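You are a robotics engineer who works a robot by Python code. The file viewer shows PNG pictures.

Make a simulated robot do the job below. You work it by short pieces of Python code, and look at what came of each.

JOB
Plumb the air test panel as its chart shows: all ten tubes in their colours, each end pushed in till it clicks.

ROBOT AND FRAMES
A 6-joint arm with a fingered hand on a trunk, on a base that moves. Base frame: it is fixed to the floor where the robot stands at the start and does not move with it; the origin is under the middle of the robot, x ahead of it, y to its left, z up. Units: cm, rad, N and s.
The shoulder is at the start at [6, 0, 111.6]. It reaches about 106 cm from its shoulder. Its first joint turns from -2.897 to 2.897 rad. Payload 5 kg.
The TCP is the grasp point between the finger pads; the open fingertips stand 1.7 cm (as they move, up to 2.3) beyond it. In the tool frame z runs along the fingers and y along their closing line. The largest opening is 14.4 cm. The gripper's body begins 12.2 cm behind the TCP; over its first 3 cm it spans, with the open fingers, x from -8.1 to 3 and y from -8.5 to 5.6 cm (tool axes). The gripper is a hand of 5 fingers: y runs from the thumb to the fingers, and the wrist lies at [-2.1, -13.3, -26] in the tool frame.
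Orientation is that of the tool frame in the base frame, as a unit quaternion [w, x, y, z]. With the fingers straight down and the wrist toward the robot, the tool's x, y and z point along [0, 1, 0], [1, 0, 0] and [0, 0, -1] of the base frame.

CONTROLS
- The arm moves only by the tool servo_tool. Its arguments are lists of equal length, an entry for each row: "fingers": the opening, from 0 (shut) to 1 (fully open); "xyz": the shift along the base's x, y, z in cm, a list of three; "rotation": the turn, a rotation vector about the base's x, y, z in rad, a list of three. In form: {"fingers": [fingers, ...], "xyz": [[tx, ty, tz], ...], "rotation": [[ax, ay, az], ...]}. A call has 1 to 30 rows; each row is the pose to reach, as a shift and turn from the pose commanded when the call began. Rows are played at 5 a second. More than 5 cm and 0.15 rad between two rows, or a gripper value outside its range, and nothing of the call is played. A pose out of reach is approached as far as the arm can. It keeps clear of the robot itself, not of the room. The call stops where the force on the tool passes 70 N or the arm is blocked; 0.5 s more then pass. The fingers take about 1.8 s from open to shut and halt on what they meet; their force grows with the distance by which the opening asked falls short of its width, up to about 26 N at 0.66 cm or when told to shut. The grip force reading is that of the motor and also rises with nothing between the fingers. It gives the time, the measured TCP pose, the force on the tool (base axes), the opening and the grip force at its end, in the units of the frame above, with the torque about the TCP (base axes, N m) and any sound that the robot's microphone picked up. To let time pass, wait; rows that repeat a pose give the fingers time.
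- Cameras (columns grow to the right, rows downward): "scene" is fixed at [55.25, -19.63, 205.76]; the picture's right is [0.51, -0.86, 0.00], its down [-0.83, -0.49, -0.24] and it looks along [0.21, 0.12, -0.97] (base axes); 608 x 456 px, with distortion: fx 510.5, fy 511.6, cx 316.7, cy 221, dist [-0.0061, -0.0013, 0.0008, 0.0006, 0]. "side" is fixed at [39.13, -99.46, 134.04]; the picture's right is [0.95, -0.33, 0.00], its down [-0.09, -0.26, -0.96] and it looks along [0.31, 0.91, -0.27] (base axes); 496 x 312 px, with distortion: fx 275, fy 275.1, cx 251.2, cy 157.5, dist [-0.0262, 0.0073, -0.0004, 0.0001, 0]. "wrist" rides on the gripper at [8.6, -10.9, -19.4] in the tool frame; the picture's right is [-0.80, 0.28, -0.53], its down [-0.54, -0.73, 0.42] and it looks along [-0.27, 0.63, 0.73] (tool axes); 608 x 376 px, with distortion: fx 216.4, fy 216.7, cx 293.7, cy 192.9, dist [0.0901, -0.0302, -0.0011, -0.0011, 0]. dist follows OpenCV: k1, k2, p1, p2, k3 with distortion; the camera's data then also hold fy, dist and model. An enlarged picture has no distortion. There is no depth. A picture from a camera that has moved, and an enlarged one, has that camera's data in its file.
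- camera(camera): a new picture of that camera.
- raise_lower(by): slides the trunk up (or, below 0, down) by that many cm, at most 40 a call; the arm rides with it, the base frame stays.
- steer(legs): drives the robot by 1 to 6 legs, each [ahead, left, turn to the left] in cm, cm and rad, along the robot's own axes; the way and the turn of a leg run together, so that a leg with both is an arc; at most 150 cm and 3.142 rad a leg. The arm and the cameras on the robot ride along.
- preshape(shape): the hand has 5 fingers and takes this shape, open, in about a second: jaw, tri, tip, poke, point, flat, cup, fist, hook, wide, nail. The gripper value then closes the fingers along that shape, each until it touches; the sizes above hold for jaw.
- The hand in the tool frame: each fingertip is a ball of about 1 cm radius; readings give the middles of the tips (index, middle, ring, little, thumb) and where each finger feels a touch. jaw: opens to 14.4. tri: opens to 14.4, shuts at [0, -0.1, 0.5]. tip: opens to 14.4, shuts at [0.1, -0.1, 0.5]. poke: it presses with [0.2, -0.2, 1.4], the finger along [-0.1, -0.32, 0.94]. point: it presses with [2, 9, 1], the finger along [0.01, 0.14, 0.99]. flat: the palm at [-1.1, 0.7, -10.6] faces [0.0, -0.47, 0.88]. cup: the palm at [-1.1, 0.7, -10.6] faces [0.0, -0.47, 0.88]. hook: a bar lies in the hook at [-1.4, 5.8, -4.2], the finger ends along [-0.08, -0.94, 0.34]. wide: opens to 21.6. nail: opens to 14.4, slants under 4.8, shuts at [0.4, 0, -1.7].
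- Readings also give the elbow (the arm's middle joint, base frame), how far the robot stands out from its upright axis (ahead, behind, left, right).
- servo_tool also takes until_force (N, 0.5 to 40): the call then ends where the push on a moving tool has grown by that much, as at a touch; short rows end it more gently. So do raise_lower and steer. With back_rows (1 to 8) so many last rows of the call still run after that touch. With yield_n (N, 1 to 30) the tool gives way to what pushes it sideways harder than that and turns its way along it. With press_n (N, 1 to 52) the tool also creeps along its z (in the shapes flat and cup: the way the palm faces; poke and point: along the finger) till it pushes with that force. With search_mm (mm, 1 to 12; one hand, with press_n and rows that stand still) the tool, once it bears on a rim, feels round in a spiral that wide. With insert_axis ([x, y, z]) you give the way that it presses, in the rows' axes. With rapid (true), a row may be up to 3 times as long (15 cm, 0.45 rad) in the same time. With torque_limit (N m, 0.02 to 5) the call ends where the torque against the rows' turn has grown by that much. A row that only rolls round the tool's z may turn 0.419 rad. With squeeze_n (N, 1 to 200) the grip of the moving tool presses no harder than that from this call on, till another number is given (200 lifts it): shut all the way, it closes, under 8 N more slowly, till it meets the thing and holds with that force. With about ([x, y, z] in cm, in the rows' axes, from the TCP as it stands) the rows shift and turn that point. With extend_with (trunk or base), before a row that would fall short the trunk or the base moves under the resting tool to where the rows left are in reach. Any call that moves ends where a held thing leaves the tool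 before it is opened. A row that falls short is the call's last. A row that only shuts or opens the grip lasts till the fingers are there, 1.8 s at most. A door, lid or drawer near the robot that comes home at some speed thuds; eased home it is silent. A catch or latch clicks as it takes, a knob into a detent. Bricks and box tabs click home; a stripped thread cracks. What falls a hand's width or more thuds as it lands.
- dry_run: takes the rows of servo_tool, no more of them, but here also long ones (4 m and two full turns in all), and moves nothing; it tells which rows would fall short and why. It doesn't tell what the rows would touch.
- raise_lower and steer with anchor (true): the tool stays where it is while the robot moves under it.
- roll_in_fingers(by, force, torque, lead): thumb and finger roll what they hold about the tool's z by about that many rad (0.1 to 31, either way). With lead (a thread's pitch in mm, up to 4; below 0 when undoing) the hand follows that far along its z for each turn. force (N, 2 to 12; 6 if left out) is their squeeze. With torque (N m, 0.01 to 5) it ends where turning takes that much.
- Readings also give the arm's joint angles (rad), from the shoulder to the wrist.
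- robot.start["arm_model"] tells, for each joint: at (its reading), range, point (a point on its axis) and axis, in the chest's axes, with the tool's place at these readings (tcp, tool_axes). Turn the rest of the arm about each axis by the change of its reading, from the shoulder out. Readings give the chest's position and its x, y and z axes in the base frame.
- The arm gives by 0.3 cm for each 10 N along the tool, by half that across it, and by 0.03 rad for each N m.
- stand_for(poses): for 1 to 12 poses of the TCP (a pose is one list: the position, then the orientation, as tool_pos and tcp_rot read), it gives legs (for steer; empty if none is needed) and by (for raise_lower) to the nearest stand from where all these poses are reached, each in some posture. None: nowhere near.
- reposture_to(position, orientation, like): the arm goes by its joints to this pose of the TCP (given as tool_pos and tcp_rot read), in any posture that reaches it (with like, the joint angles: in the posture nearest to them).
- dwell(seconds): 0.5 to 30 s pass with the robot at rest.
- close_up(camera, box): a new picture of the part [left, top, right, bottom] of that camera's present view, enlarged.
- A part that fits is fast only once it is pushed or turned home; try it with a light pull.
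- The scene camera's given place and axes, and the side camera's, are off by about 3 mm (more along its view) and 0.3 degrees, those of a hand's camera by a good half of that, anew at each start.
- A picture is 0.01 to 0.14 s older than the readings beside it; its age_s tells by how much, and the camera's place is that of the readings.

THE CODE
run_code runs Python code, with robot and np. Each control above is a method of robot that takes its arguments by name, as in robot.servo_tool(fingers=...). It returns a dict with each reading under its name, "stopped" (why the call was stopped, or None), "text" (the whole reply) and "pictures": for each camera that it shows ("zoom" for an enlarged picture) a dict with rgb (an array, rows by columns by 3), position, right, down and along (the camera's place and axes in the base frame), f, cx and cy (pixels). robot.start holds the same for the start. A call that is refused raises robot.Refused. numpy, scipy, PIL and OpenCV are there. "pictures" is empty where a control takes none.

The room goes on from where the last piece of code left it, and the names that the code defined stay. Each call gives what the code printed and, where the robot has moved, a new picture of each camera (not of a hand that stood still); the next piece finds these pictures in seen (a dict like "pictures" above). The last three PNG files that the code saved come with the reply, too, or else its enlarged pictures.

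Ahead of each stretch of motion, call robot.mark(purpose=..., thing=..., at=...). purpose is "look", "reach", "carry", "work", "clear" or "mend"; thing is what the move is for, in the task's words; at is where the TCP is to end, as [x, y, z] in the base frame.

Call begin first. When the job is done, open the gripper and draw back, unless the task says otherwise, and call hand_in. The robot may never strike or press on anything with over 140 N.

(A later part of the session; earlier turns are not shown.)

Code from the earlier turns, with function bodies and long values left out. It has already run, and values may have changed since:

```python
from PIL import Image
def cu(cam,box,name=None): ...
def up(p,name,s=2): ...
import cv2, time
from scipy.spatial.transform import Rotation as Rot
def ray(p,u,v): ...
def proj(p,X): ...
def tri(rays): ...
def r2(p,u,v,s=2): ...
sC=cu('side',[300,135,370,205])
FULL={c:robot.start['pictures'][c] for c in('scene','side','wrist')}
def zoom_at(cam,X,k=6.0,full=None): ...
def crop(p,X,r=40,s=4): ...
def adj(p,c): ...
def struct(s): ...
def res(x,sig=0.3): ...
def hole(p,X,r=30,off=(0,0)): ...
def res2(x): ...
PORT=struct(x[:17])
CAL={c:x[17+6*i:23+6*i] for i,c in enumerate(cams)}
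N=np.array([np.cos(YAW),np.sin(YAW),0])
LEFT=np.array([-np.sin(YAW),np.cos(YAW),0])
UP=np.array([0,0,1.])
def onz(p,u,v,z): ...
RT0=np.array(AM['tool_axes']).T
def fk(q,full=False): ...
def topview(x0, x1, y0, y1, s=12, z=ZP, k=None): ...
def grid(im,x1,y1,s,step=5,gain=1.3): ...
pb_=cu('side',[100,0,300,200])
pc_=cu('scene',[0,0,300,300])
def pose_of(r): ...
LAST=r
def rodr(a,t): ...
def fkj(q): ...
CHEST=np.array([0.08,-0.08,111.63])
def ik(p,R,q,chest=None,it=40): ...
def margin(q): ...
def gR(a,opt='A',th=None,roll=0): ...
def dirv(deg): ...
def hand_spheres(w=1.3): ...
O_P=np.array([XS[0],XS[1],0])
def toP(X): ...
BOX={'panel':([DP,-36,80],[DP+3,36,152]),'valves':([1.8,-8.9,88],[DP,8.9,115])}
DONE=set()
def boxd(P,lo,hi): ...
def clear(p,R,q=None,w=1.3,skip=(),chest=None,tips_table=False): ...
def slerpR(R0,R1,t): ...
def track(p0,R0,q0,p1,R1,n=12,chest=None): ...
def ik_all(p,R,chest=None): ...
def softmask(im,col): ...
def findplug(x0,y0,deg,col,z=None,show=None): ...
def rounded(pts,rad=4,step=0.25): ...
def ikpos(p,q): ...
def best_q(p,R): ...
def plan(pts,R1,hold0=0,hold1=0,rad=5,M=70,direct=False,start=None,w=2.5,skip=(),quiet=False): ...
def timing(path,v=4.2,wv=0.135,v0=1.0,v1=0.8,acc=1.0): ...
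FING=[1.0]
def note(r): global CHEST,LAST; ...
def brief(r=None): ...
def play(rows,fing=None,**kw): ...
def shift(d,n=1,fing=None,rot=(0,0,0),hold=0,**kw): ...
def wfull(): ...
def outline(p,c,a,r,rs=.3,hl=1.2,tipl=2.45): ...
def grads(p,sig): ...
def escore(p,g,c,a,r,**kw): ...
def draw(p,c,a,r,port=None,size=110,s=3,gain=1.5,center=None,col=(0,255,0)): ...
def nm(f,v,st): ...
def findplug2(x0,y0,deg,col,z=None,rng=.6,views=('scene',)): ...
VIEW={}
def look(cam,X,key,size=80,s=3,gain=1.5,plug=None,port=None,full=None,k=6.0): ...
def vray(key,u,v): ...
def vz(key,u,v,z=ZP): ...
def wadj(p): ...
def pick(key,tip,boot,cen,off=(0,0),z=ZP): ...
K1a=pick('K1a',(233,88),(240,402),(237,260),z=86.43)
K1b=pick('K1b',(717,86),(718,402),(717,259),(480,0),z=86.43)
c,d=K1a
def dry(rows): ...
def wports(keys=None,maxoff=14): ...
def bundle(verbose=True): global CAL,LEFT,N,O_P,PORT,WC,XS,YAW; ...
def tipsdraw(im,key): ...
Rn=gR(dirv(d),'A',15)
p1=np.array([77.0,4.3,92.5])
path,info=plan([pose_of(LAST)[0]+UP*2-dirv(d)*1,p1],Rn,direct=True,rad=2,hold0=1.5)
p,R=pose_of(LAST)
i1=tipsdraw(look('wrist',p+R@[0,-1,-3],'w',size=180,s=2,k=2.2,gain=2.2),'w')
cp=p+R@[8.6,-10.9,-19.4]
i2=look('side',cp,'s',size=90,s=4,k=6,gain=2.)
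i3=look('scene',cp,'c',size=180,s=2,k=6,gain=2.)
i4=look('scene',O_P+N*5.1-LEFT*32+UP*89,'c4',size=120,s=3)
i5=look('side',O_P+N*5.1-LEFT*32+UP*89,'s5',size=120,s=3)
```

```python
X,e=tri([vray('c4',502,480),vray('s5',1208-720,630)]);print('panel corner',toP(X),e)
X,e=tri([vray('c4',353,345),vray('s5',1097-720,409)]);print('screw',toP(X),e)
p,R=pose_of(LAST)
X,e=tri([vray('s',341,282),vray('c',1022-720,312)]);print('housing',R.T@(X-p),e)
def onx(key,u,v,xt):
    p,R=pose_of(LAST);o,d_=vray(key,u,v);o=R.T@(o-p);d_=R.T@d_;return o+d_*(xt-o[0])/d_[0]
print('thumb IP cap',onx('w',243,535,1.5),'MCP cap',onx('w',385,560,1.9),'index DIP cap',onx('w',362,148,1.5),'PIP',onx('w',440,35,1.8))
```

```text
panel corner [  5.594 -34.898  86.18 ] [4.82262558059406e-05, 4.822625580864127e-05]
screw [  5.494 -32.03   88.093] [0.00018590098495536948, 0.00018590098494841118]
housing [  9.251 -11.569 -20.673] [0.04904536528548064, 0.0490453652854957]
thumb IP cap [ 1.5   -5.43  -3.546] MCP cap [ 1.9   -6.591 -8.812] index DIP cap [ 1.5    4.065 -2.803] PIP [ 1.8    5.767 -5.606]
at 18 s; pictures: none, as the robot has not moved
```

```python
def hand_spheres(w=1.3):
    h=w/2+1.05
    if w>5: return np.array([(0,-h,.3,1.2),(0,h,.4,1),(0,-h+1,-3,1.3),(0,h-1,-3,1.2),(-2.1,-13.3,-26,6),(9.25,-11.6,-20.7,2.2)]*2)
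    S=[(.3,-h,-1.8,1.15),(.3,-h-1.6,-2.7,1.15),(.3,-h-3.2,-3.55,1.4),(.5,-h*.6-4.7,-6.1,1.35),(.7,-h*.3-5.9,-8.8,1.8),
       (.4,h,-1.7,.95),(.6,h+1.95,-2.8,1.1),(.9,h*.6+4.5,-5.6,1.2),(1,5,-8.2,1.15),(1.2,3.8,-10.8,1.5),
       (-1.6,5.1,-4.9,1.3),(-1.5,3,-4.8,1.1),(-1.4,.9,-4.8,1.2),(-1.3,-.5,-6.7,1),(-4.1,4,-5.8,1.3),(-3.8,.15,-5.6,1.2),(-4,2,-5.7,1.1),
       (-6.3,2.55,-7.1,1.3),(-5.6,-.2,-6.7,1.2),(-6.5,2.9,-9.5,1.15),(-6.6,3.1,-11.8,1.5),(-4.1,4,-8.5,1.15),(-4.1,3.8,-11,1.5),(-1.6,4.6,-8,1.15),(-1.6,4,-10.5,1.5),
       (0,0,-13,2.8),(-5,0,-14,2.8),(.5,-5.5,-12.5,2.7),(-5,-4,-16,3),(-2.1,-9.1,-20.4,4.6),(-2.1,-13.3,-26,5.5),(9.25,-11.6,-20.7,2.2),(5,-10.5,-20.5,1.5)]
    return np.array(S,float)
DP=5.5;BOX['panel']=([DP,-35,80],[DP+3,35,152])
GP=np.array([0.35,-0.06,-1.75]);ZT=85.92
def grasp_pose(c,d,opt='A',th=20,back=.25,h=1.35,roll=0):
    R=gR(dirv(d),opt,th,roll);return np.array([c[0],c[1],ZT+h])-dirv(d)*back-R@GP,R
c,d=K1b;c=c+np.array([-.03,-.08,0])
pg,Rg=grasp_pose(c,d)
robot.mark(purpose='reach',thing='black tube end',at=pg.tolist())
path,info=plan([pg+UP*3.5-dirv(d)*.5,pg+UP*.4],Rg,direct=True,rad=2.5,hold1=2)
play(timing(path,v=2.2,v0=.8,v1=.4,acc=.6),fing=.15);brief()
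shift([0,0,-.9],n=5,until_force=2.0);brief();print(pg)
ims=[tipsdraw(look('wrist',c+UP*.5,'w',size=180,s=2,plug=(c,dirv(d)),k=5,gain=2),'w'),look('scene',c+UP*1,'s',size=120,s=3,k=6,gain=2)]
Image.fromarray(np.hstack(ims)).save('a.png')
```

```text
{'ok': True, 'L': np.float64(9.9), 'rot': 0.09, 'margin': np.float64(0.88), 'j6min': np.float64(0.67), 'j4min': np.float64(1.6), 'clear': (0.71, 'shelf', 31), 'at': 0.97, 'q': array([-0.27,  0.73,  1.6 , -1.29,  0.67,  2.12])}
t 19.7 p [79.55, 10.28, 86.14] F [-1.8, 0.0, 3.8] w 2.33 g 0.0 tips [0.42, 2.1, -1.7] [0.32, -2.22, -1.77] q [-0.267, 0.733, 0.0, 1.595, -1.29, 0.672, 2.105] stop None ['touch: [[0.05, 3.33, -1.08], -, -, -, -]', "joints allow a turn about the tool's z of: [1.571, -0.524]"]
t 20.8 p [79.58, 10.28, 86.23] F [-0.7, 0.3, 3.4] w 2.07 g 0.0 tips [0.29, 2.1, -1.5] [0.32, -2.22, -1.77] q [-0.269, 0.731, 0.0, 1.597, -1.302, 0.679, 2.115] stop stopped in row 2: the force on the tool changed by as much as was asked; the commanded pose now lies on the row's line, as far along as the tool got ['touch: [[-0.02, 3.4, -1.01], -, -, -, -]', "joints allow a turn about the tool's z of: [1.571, -0.524]", "stopped in row 2: the force on the tool changed by as much as was asked; the commanded pose now lies on the row's line, as far along as the tool got"]
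[79.341 10.25  85.506]
at 21 s; pictures: scene, wrist, side, a.png
```

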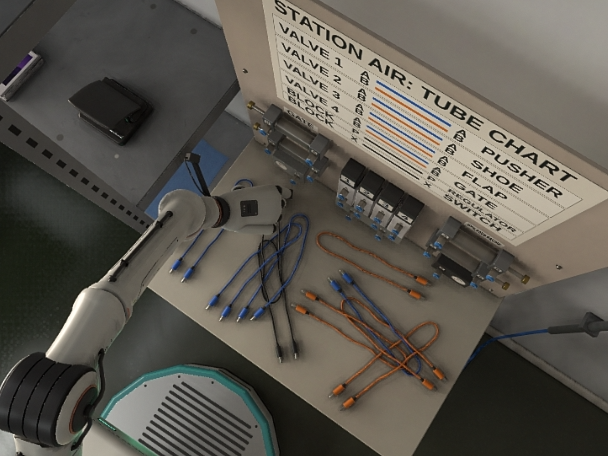

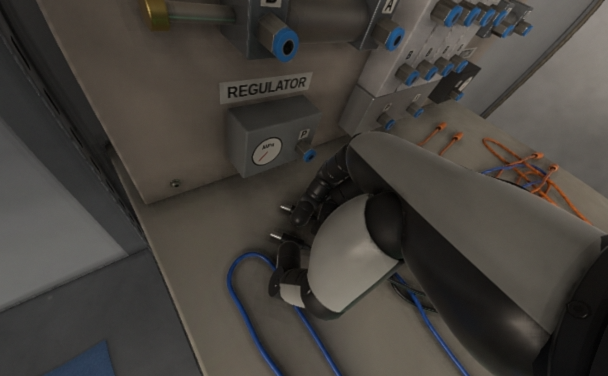

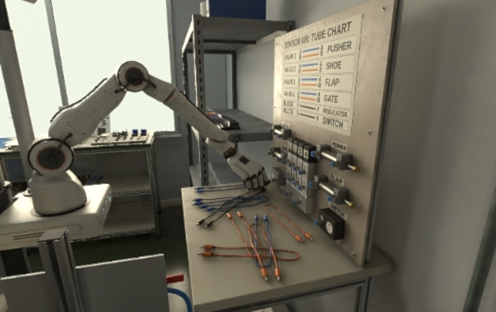

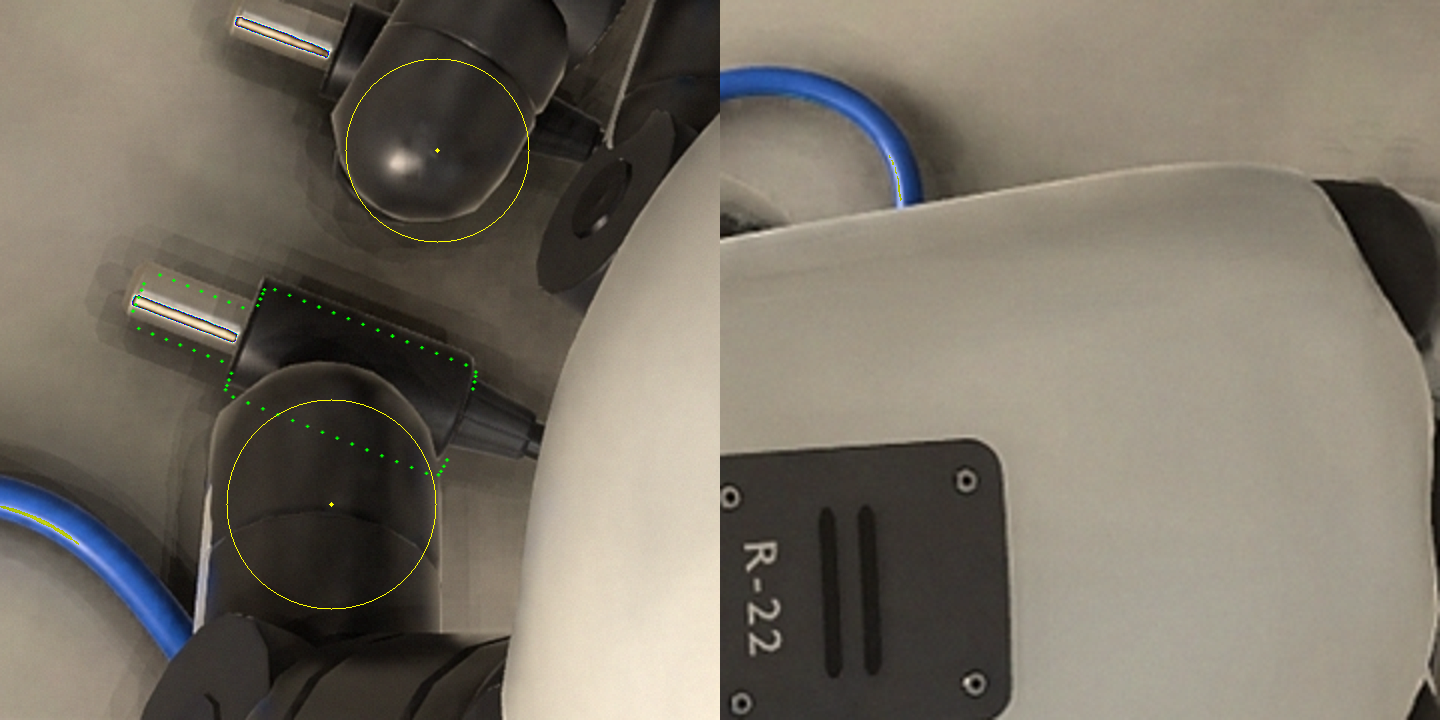

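```python
_draw=draw
def draw(p,c,a,r,port=None,size=110,s=3,gain=1.5,center=None,col=(0,255,0)): return _draw(p,c,a,r,port,size,s,float(gain),center,col)
p,R=pose_of(LAST);lf=-R[:,1];c=c+lf*0.55
pg,Rg=grasp_pose(c+lf*.3,d)
rows=[(p+UP*.12+lf*.3,Rg),(np.r_[pg[:2],p[2]],Rg),(np.r_[pg[:2],p[2]-.1],Rg)]
play(rows);brief()
shift([0,0,-.8],n=4,until_force=2.0);brief();print(pg)
ims=[tipsdraw(look('wrist',c+UP*.5,'w',size=180,s=2,k=5,gain=2),'w'),look('side',c+UP*1,'s',size=90,s=4,k=6,gain=2)]
Image.fromarray(np.hstack(ims)).save('a.png')
```

```text
t 21.6 p [78.7, 10.98, 85.98] F [-0.1, -1.4, 1.3] w 2.21 g 0.0 tips [0.36, 2.03, -1.54] [0.32, -2.22, -1.77] q [-0.278, 0.719, 0.0, 1.618, -1.286, 0.672, 2.119] stop None ['touch: [[-0.34, 4.52, -2.57], -, -, -, -]', "joints allow a turn about the tool's z of: [1.571, -0.524]"]
t 22.6 p [78.71, 10.99, 85.98] F [-0.3, -0.8, 1.7] w 2.25 g 0.1 tips [0.36, 2.03, -1.54] [0.32, -2.22, -1.77] q [-0.278, 0.719, 0.0, 1.616, -1.285, 0.674, 2.117] stop stopped in row 2: the force on the tool changed by as much as was asked; the commanded pose now lies on the row's line, as far along as the tool got ["joints allow a turn about the tool's z of: [1.571, -0.524]", "stopped in row 2: the force on the tool changed by as much as was asked; the commanded pose now lies on the row's line, as far along as the tool got"]
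[78.879 10.963 85.506]
at 23 s; pictures: scene, wrist, side, a.png
```

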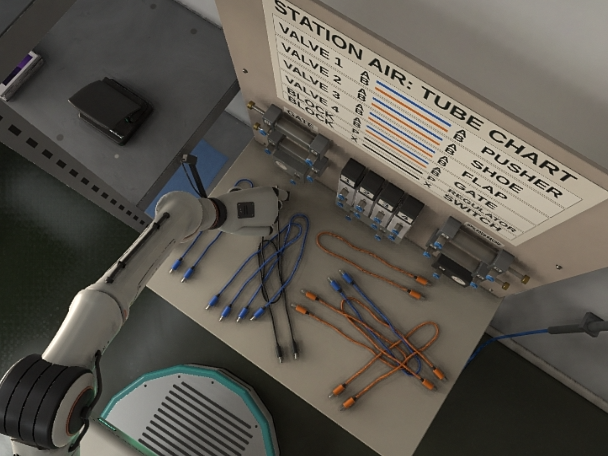

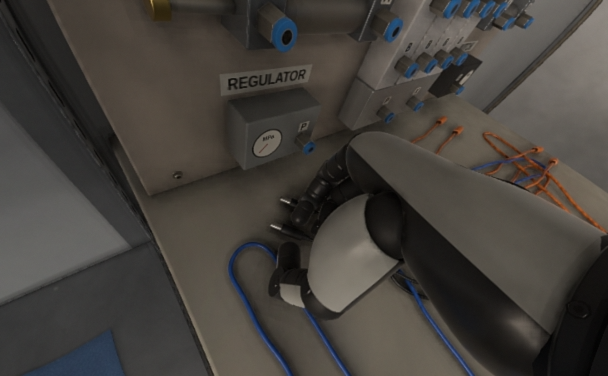

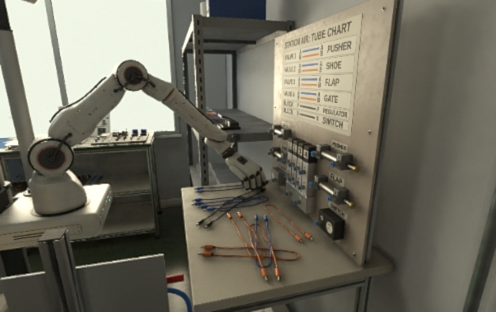

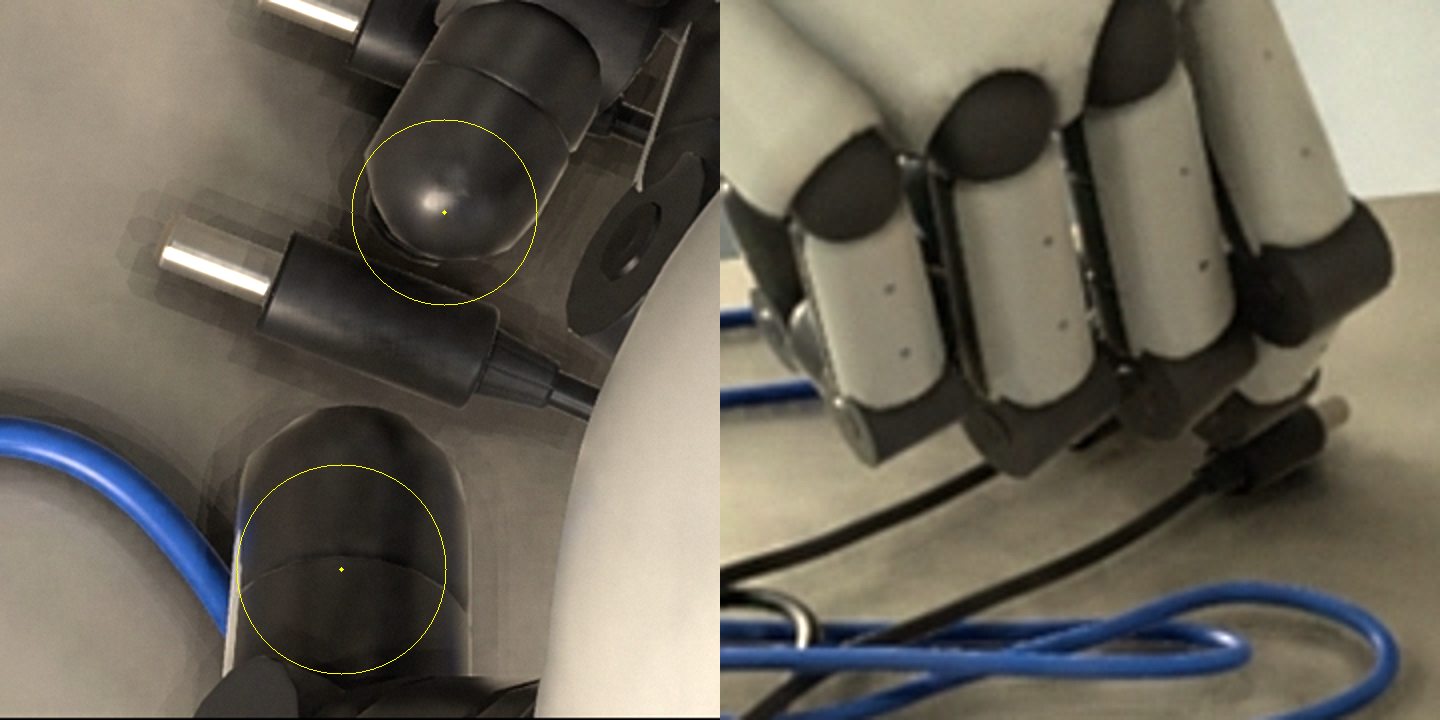

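```python
pcs=adj(pc_,CAL['scene'])
for u,v in((422,624),(728,242)):
    o,d_=r2(pcs,u,v);print(o+d_*(109.94-o[2])/d_[2])
print(tri([r2(adj(pb_,CAL['side']),522,448),r2(pcs,447,641)]))
p,R=pose_of(LAST);print('cam',p+R@[9.25,-11.6,-20.7],'wrist',p+R@[-2.1,-13.3,-26])
for th in(20,25):
  for ro in(0,-4,-7):
    pg_,R_=grasp_pose(c,d,th=th,roll=ro);print(th,ro,pg_+R_@[9.25,-11.6,-20.7],pg_+R_@[-2.1,-13.3,-26])
Image.fromarray(look('scene',p+R@[9.25,-11.6,-20.7],'c',size=180,s=2,k=3,gain=1.6)).save('a.png')
```

```text
[ 60.459  24.42  109.94 ]
[ 93.446  22.376 109.94 ]
(array([ 60.457,  24.094, 106.075]), [0.10502797610555216, 0.1050279761055373])
cam [ 73.879  21.503 108.668] wrist [ 62.48   16.156 109.796]
20 0 [ 74.149  21.352 108.121] [ 62.722  16.059 109.22 ]
20 -4 [ 73.38   22.553 107.265] [ 61.914  17.321 108.243]
20 -7 [ 72.826  23.42  106.559] [ 61.333  18.229 107.442]
25 0 [ 72.612  20.368 108.206] [ 61.144  15.049 108.213]
25 -4 [ 71.84   21.575 107.35 ] [ 60.374  16.253 107.238]
25 -7 [ 71.283  22.445 106.643] [ 59.822  17.116 106.443]
at 23 s; pictures: a.png
```

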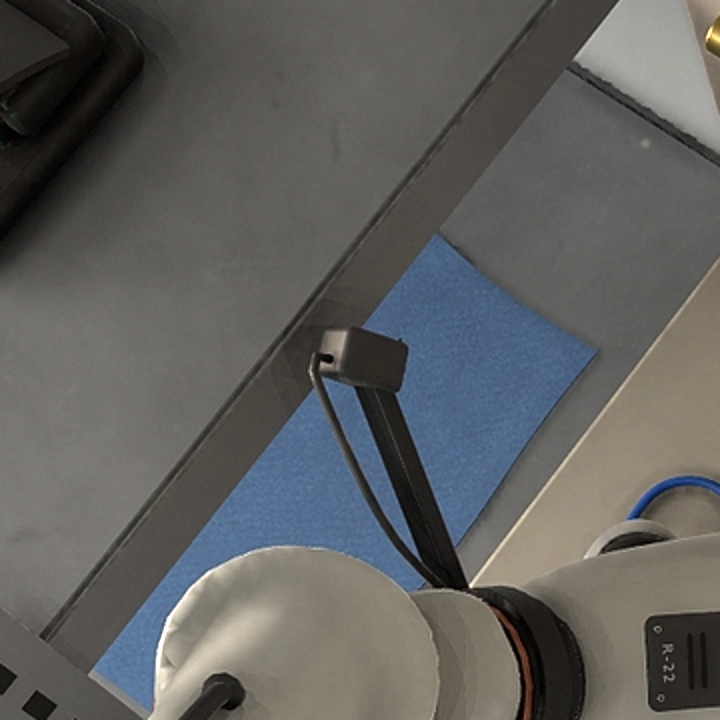

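```python
print(toP(np.array([60.457,24.094,106.075])),toP(np.array([93.446,22.376,109.94])))
src=open('/workdir/lib1.py').read()
def clear(p,R,q=None,w=1.3,skip=(),chest=None,tips_table=False):
    chest=CHEST if chest is None else chest
    S=hand_spheres(w);C=S[:,:3]@R.T+p;r=S[:,3]
    if q is not None:
        _,_,pts,_=fkj(q);el=pts[2]+chest;wr=pts[4]+chest
        C=np.r_[C,[el+(wr-el)*t for t in np.linspace(0,.9,7)]];r=np.r_[r,np.full(7,5.5)]
    P=toP(C);out={}
    for k,(lo,hi) in BOX.items(): out[k]=boxd(P,lo,hi)-r
    for k,X in PORT.items():
        if k in skip: continue
        c=toP(X);d0=-3.4 if k in DONE else 0
        out[k]=np.hypot(np.hypot(P[:,1]-c[1],P[:,2]-c[2]),np.maximum(np.maximum(d0-P[:,0],P[:,0]-2),0))-0.75-r
    t=boxd(P,[-39,-36,82],[10,36,ZT])-r;t[[0,1,5,6]]=9
    out['table']=t
    out['post']=boxd(P,[-29.5,37.2,0],[-24.5,42,170])-r
    out['shelf']=boxd(P,[-29.5,37.4,105.5],[20,120,110.5])-r
    out['shelf2']=boxd(P,[-29.5,37.4,150],[20,120,200])-r
    k=min(out,key=lambda k:out[k].min());return round(float(out[k].min()),2),k,int(out[k].argmin())
p,R=pose_of(LAST);print(clear(p,R))
c0=K1b[0]+np.array([-.03,-.08,0])
pg,Rg=grasp_pose(c0+lf*.75,d,th=25);print(clear(pg,Rg),pg)
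g_now=p+R@GP;pg2=np.r_[(pg+Rg@GP)[:2],g_now[2]+.05]-Rg@GP
play([(p+(pg2-p)*t,slerpR(R,Rg,t)) for t in(.4,.8,1)]);brief()
shift([0,0,-.8],n=4,until_force=2.0);brief();print(pg)
ims=[tipsdraw(look('wrist',c+UP*.5,'w',size=180,s=2,k=5,gain=2),'w'),look('side',c+UP*1,'s',size=90,s=4,k=6,gain=2)]
Image.fromarray(np.hstack(ims)).save('a.png')
```

```text
[-25.154  37.573 106.075] [  7.879  37.726 109.94 ]
(-0.55, 'shelf', 31)
(0.5, 'shelf', 31) [79.062 10.962 85.536]
t 23.4 p [79.18, 10.9, 86.1] F [-1.1, -0.8, 1.6] w 2.25 g 0.2 tips [0.36, 2.03, -1.54] [0.32, -2.22, -1.77] q [-0.269, 0.705, 0.0, 1.681, -1.452, 0.597, 2.372] stop None ["joints allow a turn about the tool's z of: [2.793, -0.349]"]
t 24.4 p [79.05, 10.94, 86.12] F [0.3, -1.0, 0.9] w 2.25 g 0.1 tips [0.36, 2.03, -1.54] [0.32, -2.22, -1.77] q [-0.269, 0.703, 0.0, 1.682, -1.454, 0.6, 2.372] stop stopped in row 2: the force on the tool changed by as much as was asked; the commanded pose now lies on the row's line, as far along as the tool got ["joints allow a turn about the tool's z of: [2.793, -0.349]", "stopped in row 2: the force on the tool changed by as much as was asked; the commanded pose now lies on the row's line, as far along as the tool got"]
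[79.062 10.962 85.536]
at 24 s; pictures: scene, wrist, side, a.png
```

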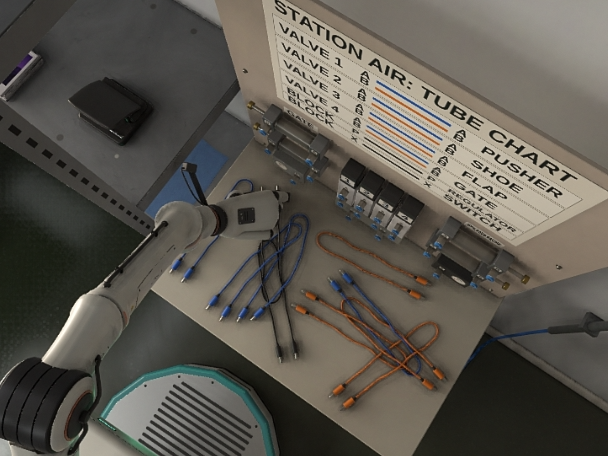

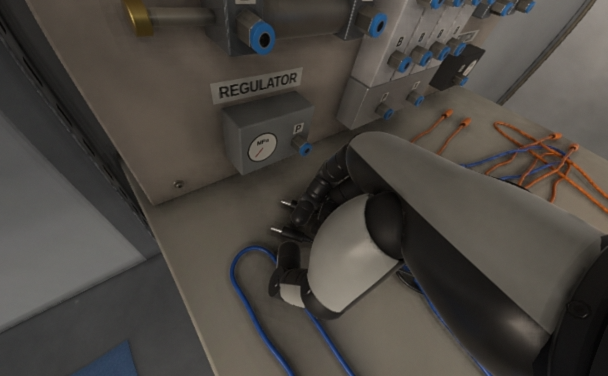

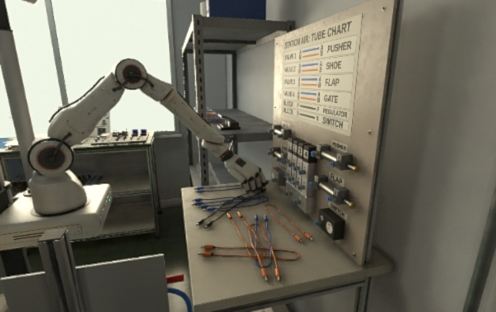

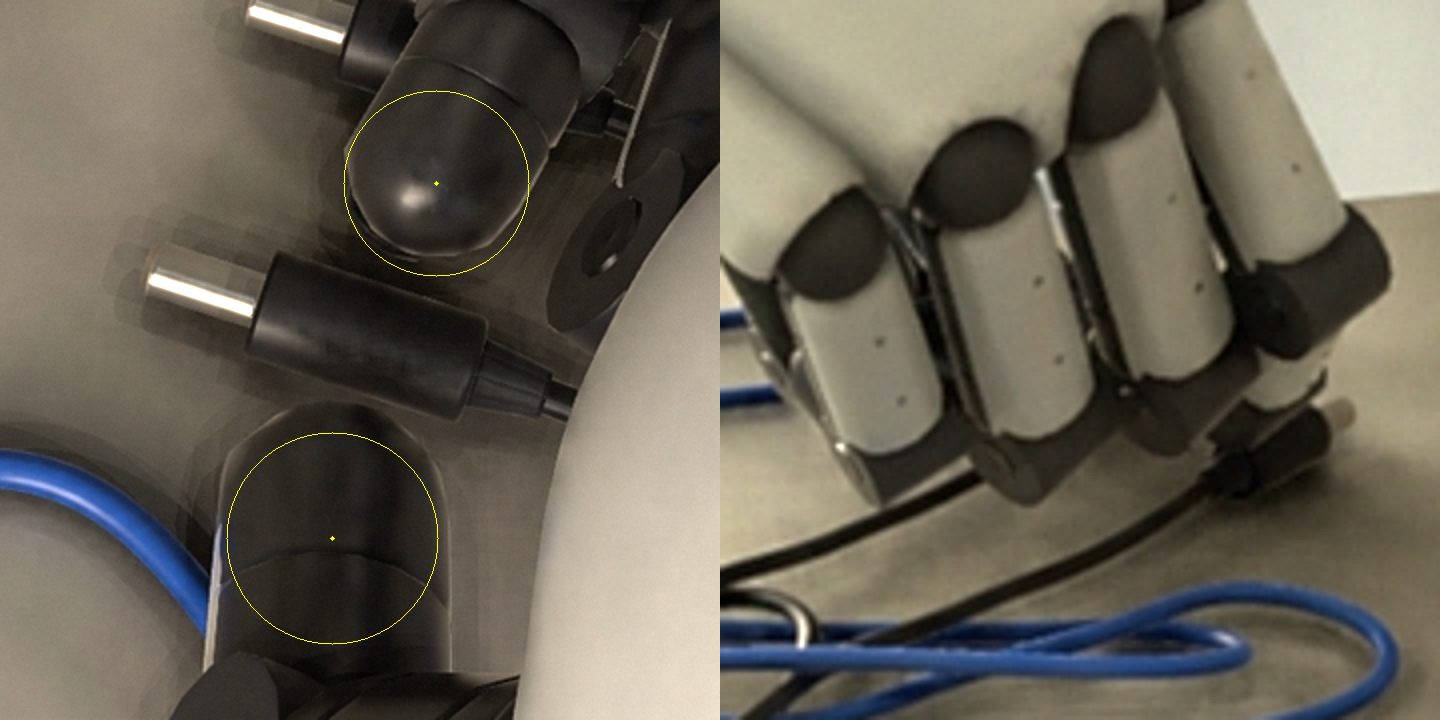

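```python
def wfull():
    r=robot.camera(camera='wrist')
    if 'tool_pos' in r and 'joint angles' in r: note(r)
    return r['pictures']['wrist']
r_=robot.camera(camera='wrist');print(r_['text'])
_hs=hand_spheres
def hand_spheres(w=1.3):
    S=_hs(w)
    if w<=5: S[6]=(.55,w/2+3.3,-2.35,1.2)
    return S
p,R=pose_of(LAST)
c,d=K1a;c=c+np.array([-.03,-.05,0]);lf=np.cross(UP,dirv(d))
pg,Rg=grasp_pose(c-lf*.25,d,th=20);print(clear(pg,Rg,w=2.2),pg)
robot.mark(purpose='mend',thing='black tube end',at=pg.tolist())
path,info=plan([p+UP*1.5,pg+UP*2.0,pg+UP*.5],Rg,direct=True,rad=1.2,hold0=1,hold1=1.3,w=2.2)
```

```text
taken
(1.23, 'RP', 7) [81.564  7.069 85.506]
{'ok': True, 'L': np.float64(6.9), 'rot': 0.09, 'margin': np.float64(0.63), 'j6min': np.float64(0.6), 'j4min': np.float64(1.54), 'clear': (0.48, 'shelf', 31), 'at': 0.0, 'q': array([-0.2 ,  0.76,  1.54, -1.26,  0.63,  2.04])}
at 24 s; pictures: none, as the robot has not moved
```

```python
def camM(F): return np.stack([F['right'],F['down'],F['along']],1)
_p0,_R0=pose_of(robot.start);_R0=RT0
MOUNT_R=Rot.from_matrix(_R0.T@camM(FULL['wrist'])).as_matrix();MOUNT_P=_R0.T@(FULL['wrist']['position']-_p0);print(MOUNT_P)
def pose_from_cam(F):
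    R=Rot.from_matrix(camM(F)@MOUNT_R.T).as_matrix();return np.array(F['position'])-R@MOUNT_P,R
F=wfull();pc1,Rc1=pose_from_cam(F);print(pc1,pose_of(LAST)[0],Rot.from_matrix(Rc1@pose_of(LAST)[1].T).as_rotvec())
play(timing(path,v=1.8,v0=.7,v1=.4,acc=.6),fing=.15);brief()
shift([0,0,-1.0],n=5,until_force=2.0);brief();print(pg)
ims=[tipsdraw(look('wrist',c+UP*.5,'w',size=180,s=2,k=5,gain=2,plug=(c,dirv(d))),'w'),look('side',c+UP*1,'s',size=90,s=4,k=6,gain=2)]
Image.fromarray(np.hstack(ims)).save('a.png');print(pose_from_cam(VIEW['w'][0])[0])
```

```text
[  8.552 -10.846 -19.511]
[79.182 10.997 85.957] [79.05 10.94 86.12] [-0.     0.002  0.001]
t 26.0 p [81.45, 7.04, 86.05] F [0.2, 0.2, 1.4] w 2.25 g 0.1 tips [0.36, 2.03, -1.54] [0.32, -2.22, -1.77] q [-0.201, 0.757, 0.0, 1.55, -1.243, 0.621, 2.03] stop None ['touch: [-, -, -, -, [-0.21, -3.89, -1.12]]', "joints allow a turn about the tool's z of: [1.396, -0.349]"]
t 27.1 p [81.45, 7.02, 86.08] F [0.3, -1.1, 2.0] w 2.2 g 0.2 tips [0.36, 2.03, -1.54] [0.32, -2.18, -1.76] q [-0.199, 0.757, 0.0, 1.548, -1.239, 0.621, 2.025] stop stopped in row 2: the force on the tool changed by as much as was asked; the commanded pose now lies on the row's line, as far along as the tool got ['touch: [-, -, -, -, [-0.32, -4.0, -1.23]]', "joints allow a turn about the tool's z of: [1.396, -0.349]", "stopped in row 2: the force on the tool changed by as much as was asked; the commanded pose now lies on the row's line, as far along as the tool got"]
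[81.564  7.069 85.506]
[81.738  6.948 86.173]
at 28 s; pictures: scene, wrist, side, a.png
```

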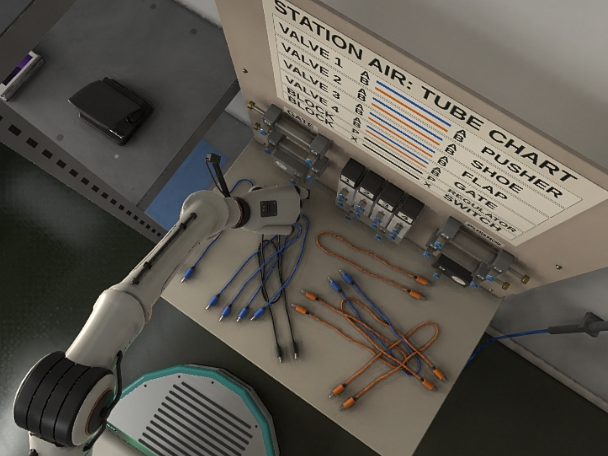

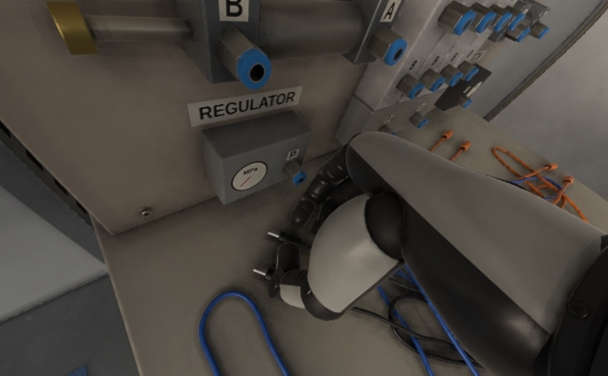

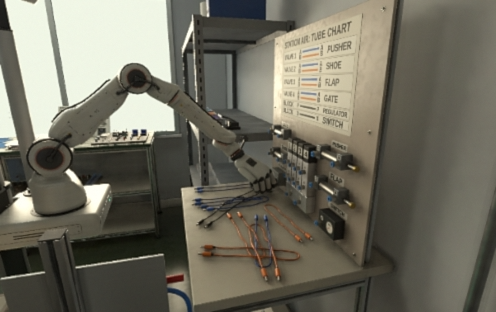

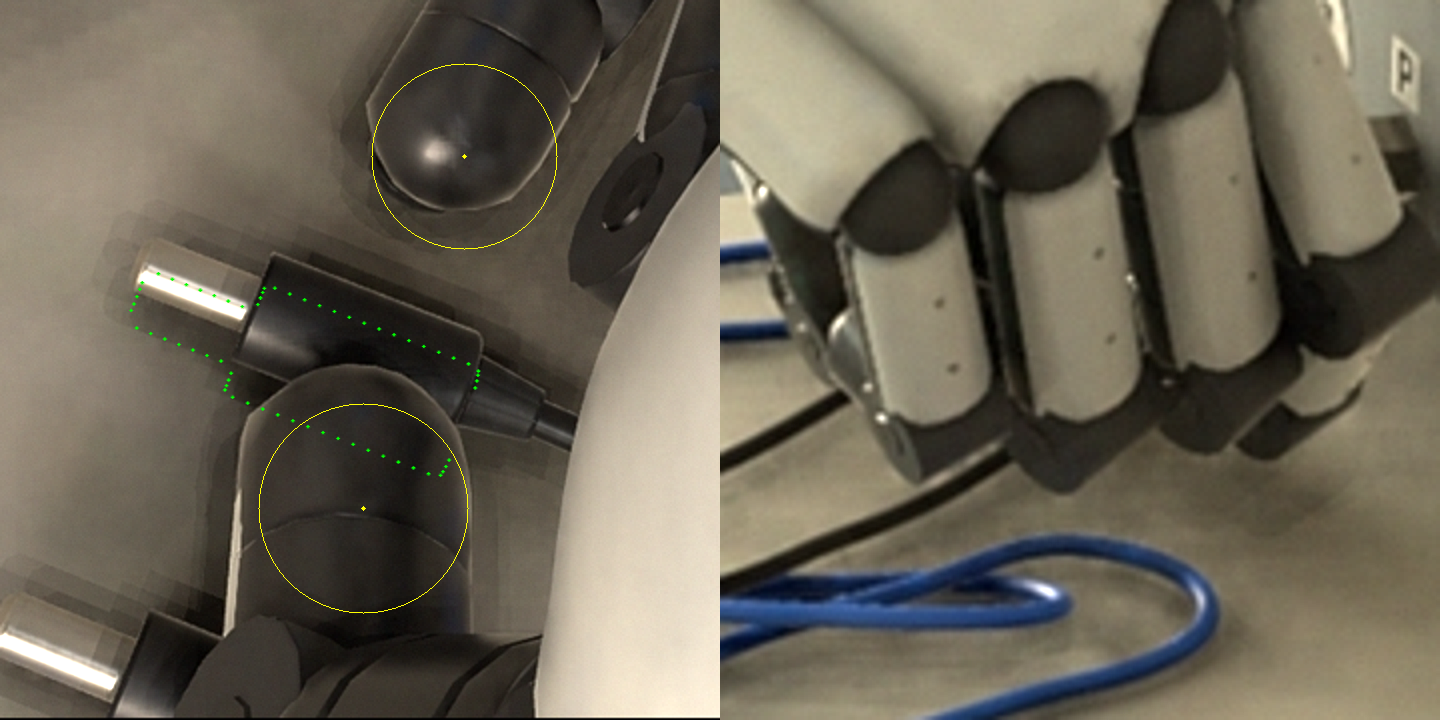

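```python
p,R=pose_of(LAST)
Rg=gR(dirv(d),'A',20,8);NP_=np.array([.35,-.06,-.9])
g=p+R@NP_-lf*.15
p2=g-Rg@NP_;print(clear(p2-UP*.5,Rg,w=2.2))
play([(p+(p2-p)*t,slerpR(R,Rg,t)) for t in(.5,1)])
shift([0,0,-1.0],n=5,until_force=2.5);brief()
ims=[tipsdraw(look('wrist',c+UP*.5,'w',size=180,s=2,k=5,gain=2),'w'),look('side',c+UP*1,'s',size=90,s=4,k=6,gain=2)]
Image.fromarray(np.hstack(ims)).save('a.png');print(pose_from_cam(VIEW['w'][0])[0])
```

```text
(1.41, 'reg1', 7)
t 31.5 p [81.66, 6.96, 85.65] F [-0.4, -0.2, 1.5] w 2.15 g 0.0 tips [0.36, 2.03, -1.54] [0.34, -2.23, -1.8] q [-0.154, 0.768, 0.0, 1.496, -0.935, 0.583, 1.766] stop stopped in row 4: the force on the tool changed by as much as was asked; the commanded pose now lies on the row's line, as far along as the tool got ['touch: [[-0.44, 2.59, -0.81], -, -, -, -]', "joints allow a turn about the tool's z of: [1.222, -0.349]", "stopped in row 4: the force on the tool changed by as much as was asked; the commanded pose now lies on the row's line, as far along as the tool got"]
[81.758  6.762 85.797]
at 32 s; pictures: scene, wrist, side, a.png
```

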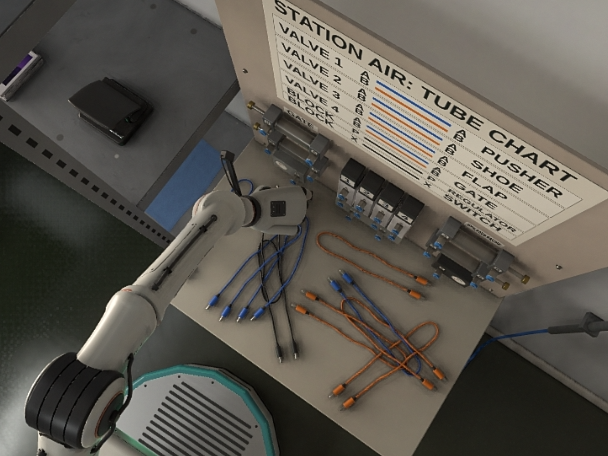

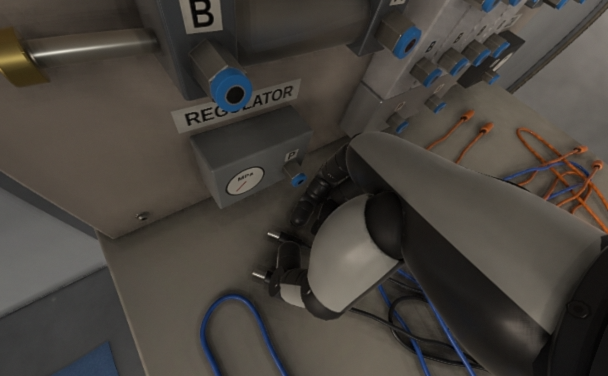

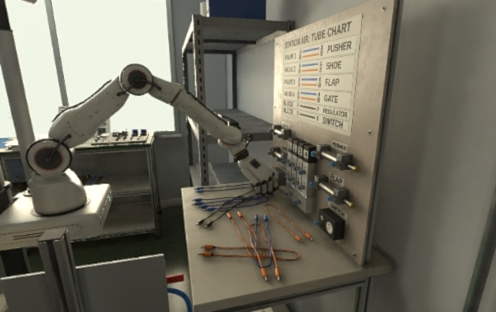

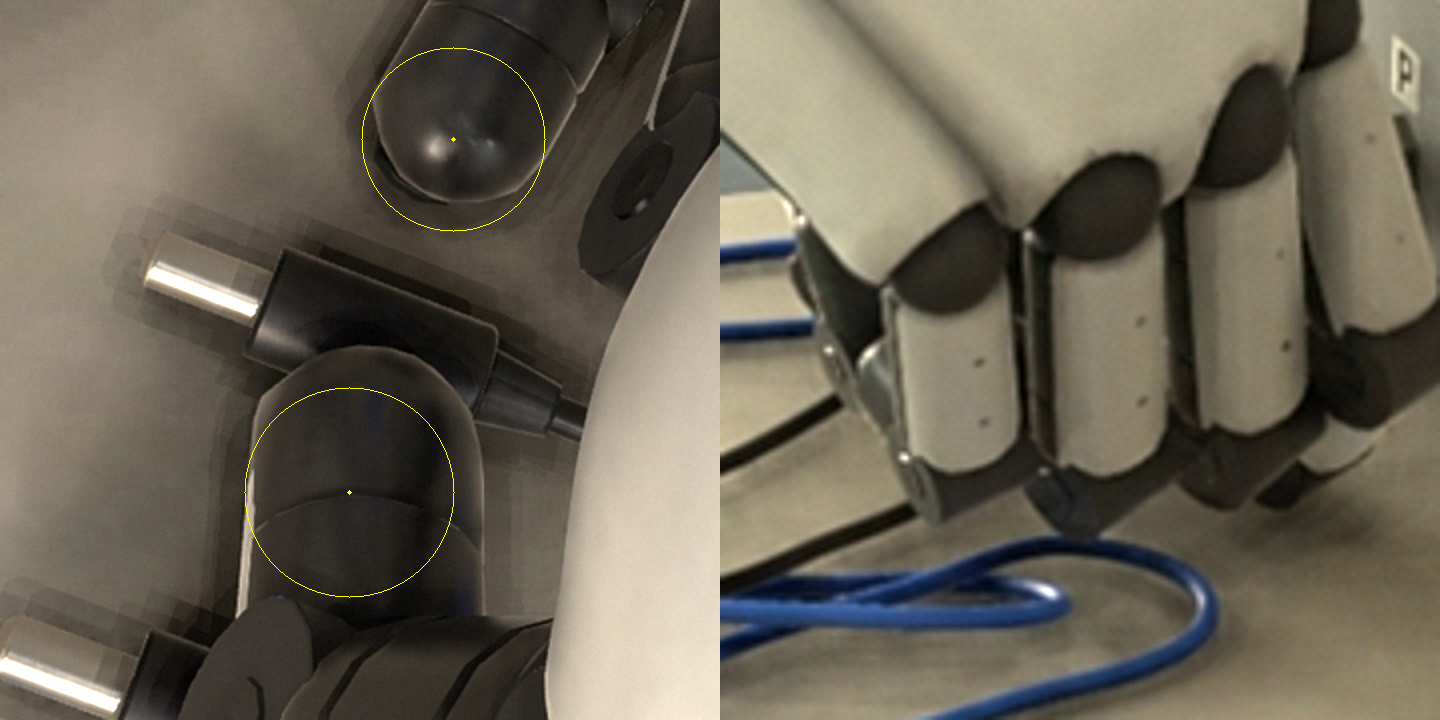

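```python
robot.mark(purpose='reach',thing='black tube end',at=LAST['tool_pos'])
shift([0,0,0],n=4,fing=0,squeeze_n=6,press_n=2,insert_axis=[0,0,-1]);brief()
ims=[tipsdraw(look('wrist',c+UP*.5,'w',size=180,s=2,k=5,gain=2),'w'),look('side',c+UP*1,'s',size=90,s=4,k=6,gain=2)]
Image.fromarray(np.hstack(ims)).save('a.png');print(pose_from_cam(VIEW['w'][0])[0])
```

```text
t 34.2 p [81.49, 7.04, 85.63] F [-0.7, -0.3, 3.0] w 0.43 g 6.3 tips [0.55, 1.05, -1.56] [0.23, -1.51, -1.83] q [-0.152, 0.77, 0.0, 1.497, -0.934, 0.579, 1.768] stop None ['mean force: [-0.16, 0.21, 2.48]', 'touch: [[0.23, 0.41, -1.07], -, -, -, [0.27, -0.7, -1.15]]', "joints allow a turn about the tool's z of: [1.222, -0.349]"]
[81.702  6.789 85.589]
at 34 s; pictures: scene, wrist, side, a.png
```

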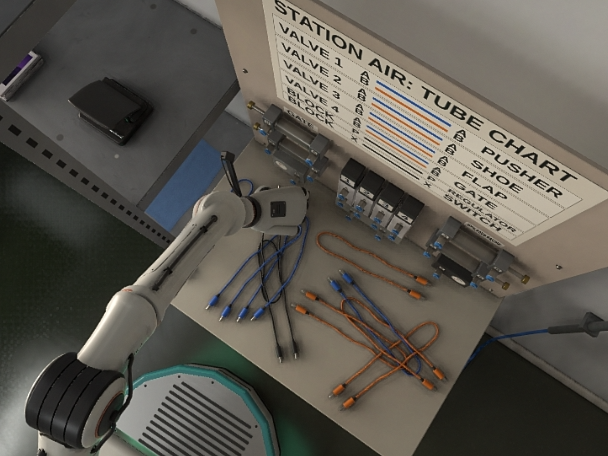

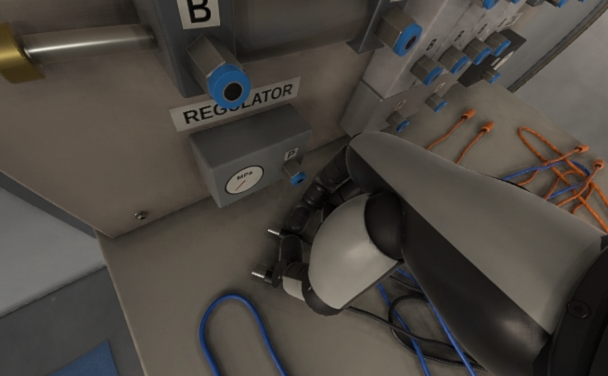

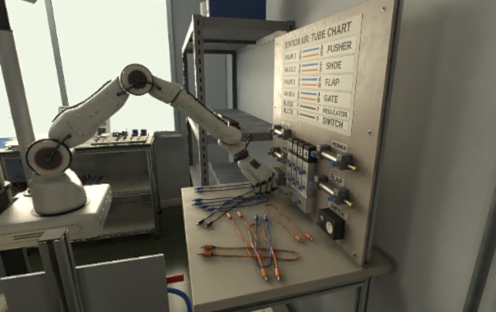

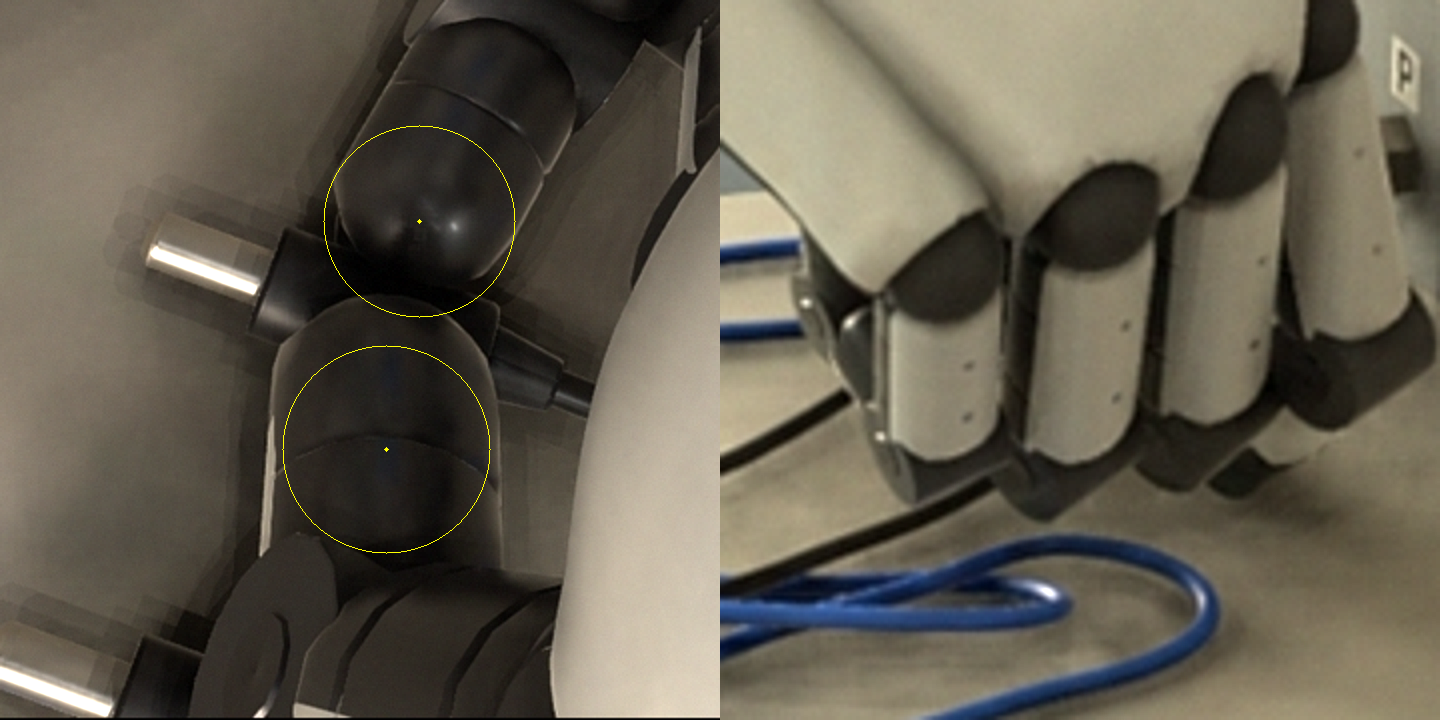

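```python
robot.mark(purpose='carry',thing='black tube end',at=(np.array(LAST['tool_pos'])+[-1,-.6,2.4]).tolist())
note(robot.servo_tool(fingers=[0,0,0,0],xyz=[[0,0,.6],[-.1,-.05,1.3],[-.5,-.3,2.0],[-1,-.6,2.4]],rotation=[[0,0,0]]*4));brief()
p,R=pose_of(LAST);cc=p+R@[.4,-.15,-.9]
ims=[tipsdraw(look('wrist',cc,'w',size=180,s=2,k=5,gain=2),'w'),look('side',cc,'s',size=90,s=4,k=6,gain=2)]
Image.fromarray(np.hstack(ims)).save('a.png');print(pose_from_cam(VIEW['w'][0])[0])
```

```text
t 35.5 p [80.6, 6.4, 87.84] F [0.0, 0.3, 0.5] w 0.42 g 3.0 tips [0.55, 1.05, -1.56] [0.23, -1.51, -1.83] q [-0.145, 0.707, 0.0, 1.541, -0.913, 0.588, 1.731] stop None ['touch: [[0.21, 0.4, -1.07], -, -, -, [0.23, -0.57, -1.23]]', "joints allow a turn about the tool's z of: [1.222, -0.349]"]
[80.758  6.162 88.029]
at 36 s; pictures: scene, wrist, side, a.png
```

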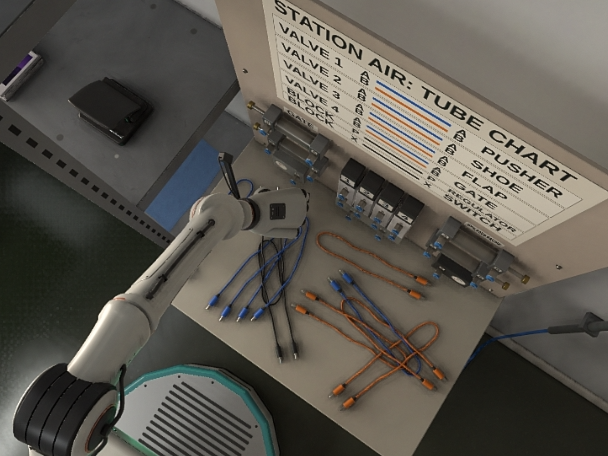

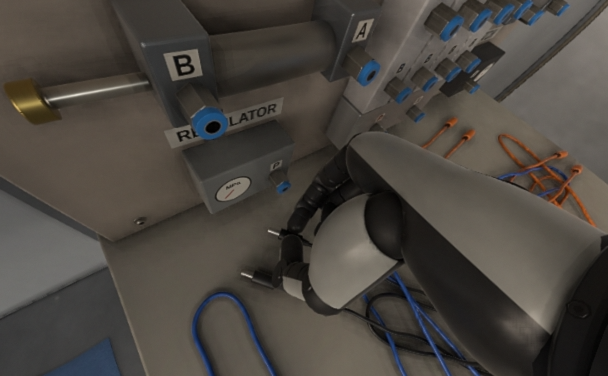

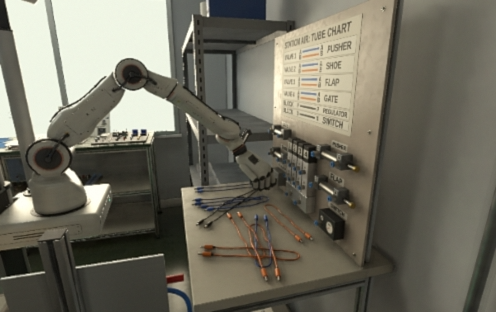

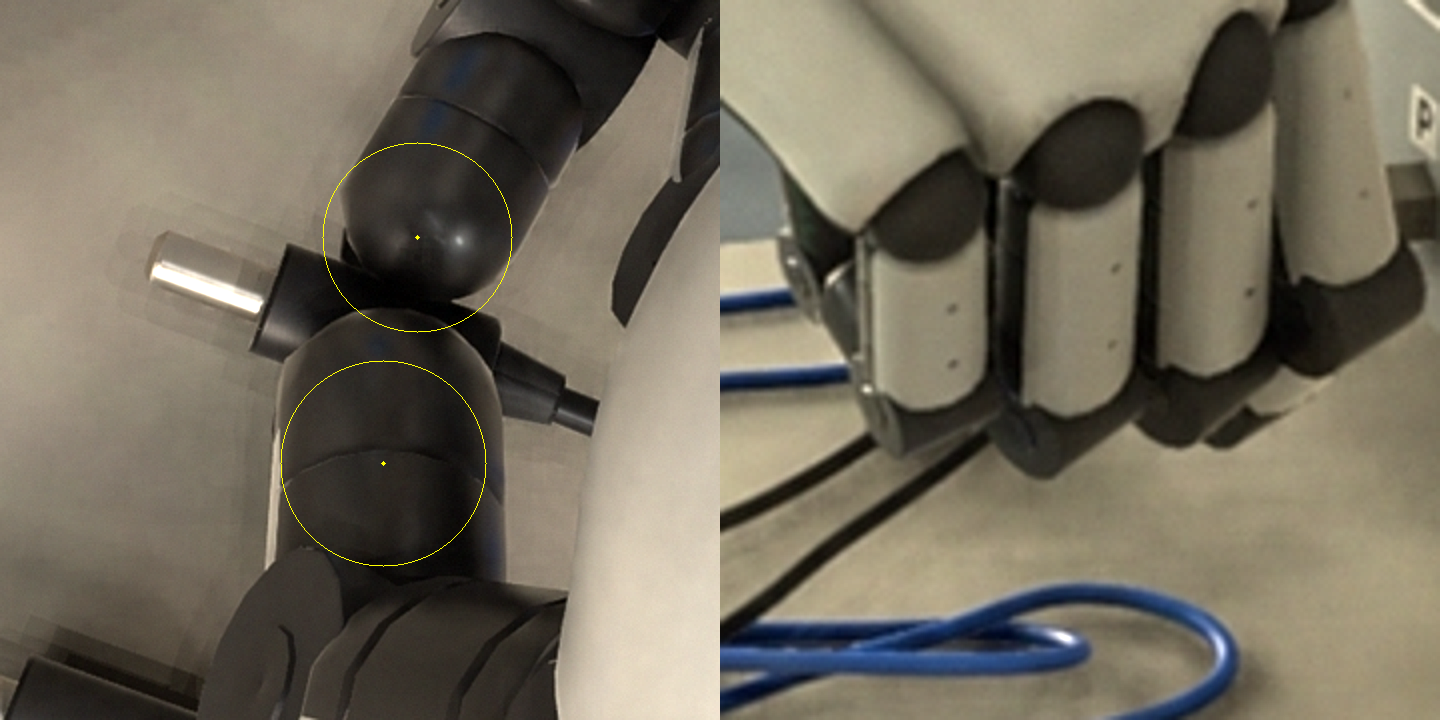

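```python
shift([0,0,0],n=4,fing=0,squeeze_n=18);brief()
p,R=pose_of(LAST);cc=p+R@[.4,-.15,-.9]
ims=[tipsdraw(look('wrist',cc,'w',size=180,s=2,k=5,gain=2),'w'),look('side',cc,'s',size=90,s=4,k=6,gain=2)]
Image.fromarray(np.hstack(ims)).save('a.png');print(pose_from_cam(VIEW['w'][0])[0])
```

```text
t 36.5 p [80.57, 6.42, 87.8] F [-0.1, 0.6, 0.6] w 0.32 g 7.5 tips [0.55, 1.05, -1.56] [0.42, -1.35, -1.85] q [-0.145, 0.709, 0.0, 1.541, -0.913, 0.59, 1.731] stop None ['mean force: [0.17, -0.1, -0.09]', 'touch: [[0.18, 0.38, -0.89], -, -, -, [0.2, -0.59, -1.09]]', "joints allow a turn about the tool's z of: [1.222, -0.349]"]
[80.732  6.177 87.996]
at 37 s; pictures: scene, wrist, side, a.png
```

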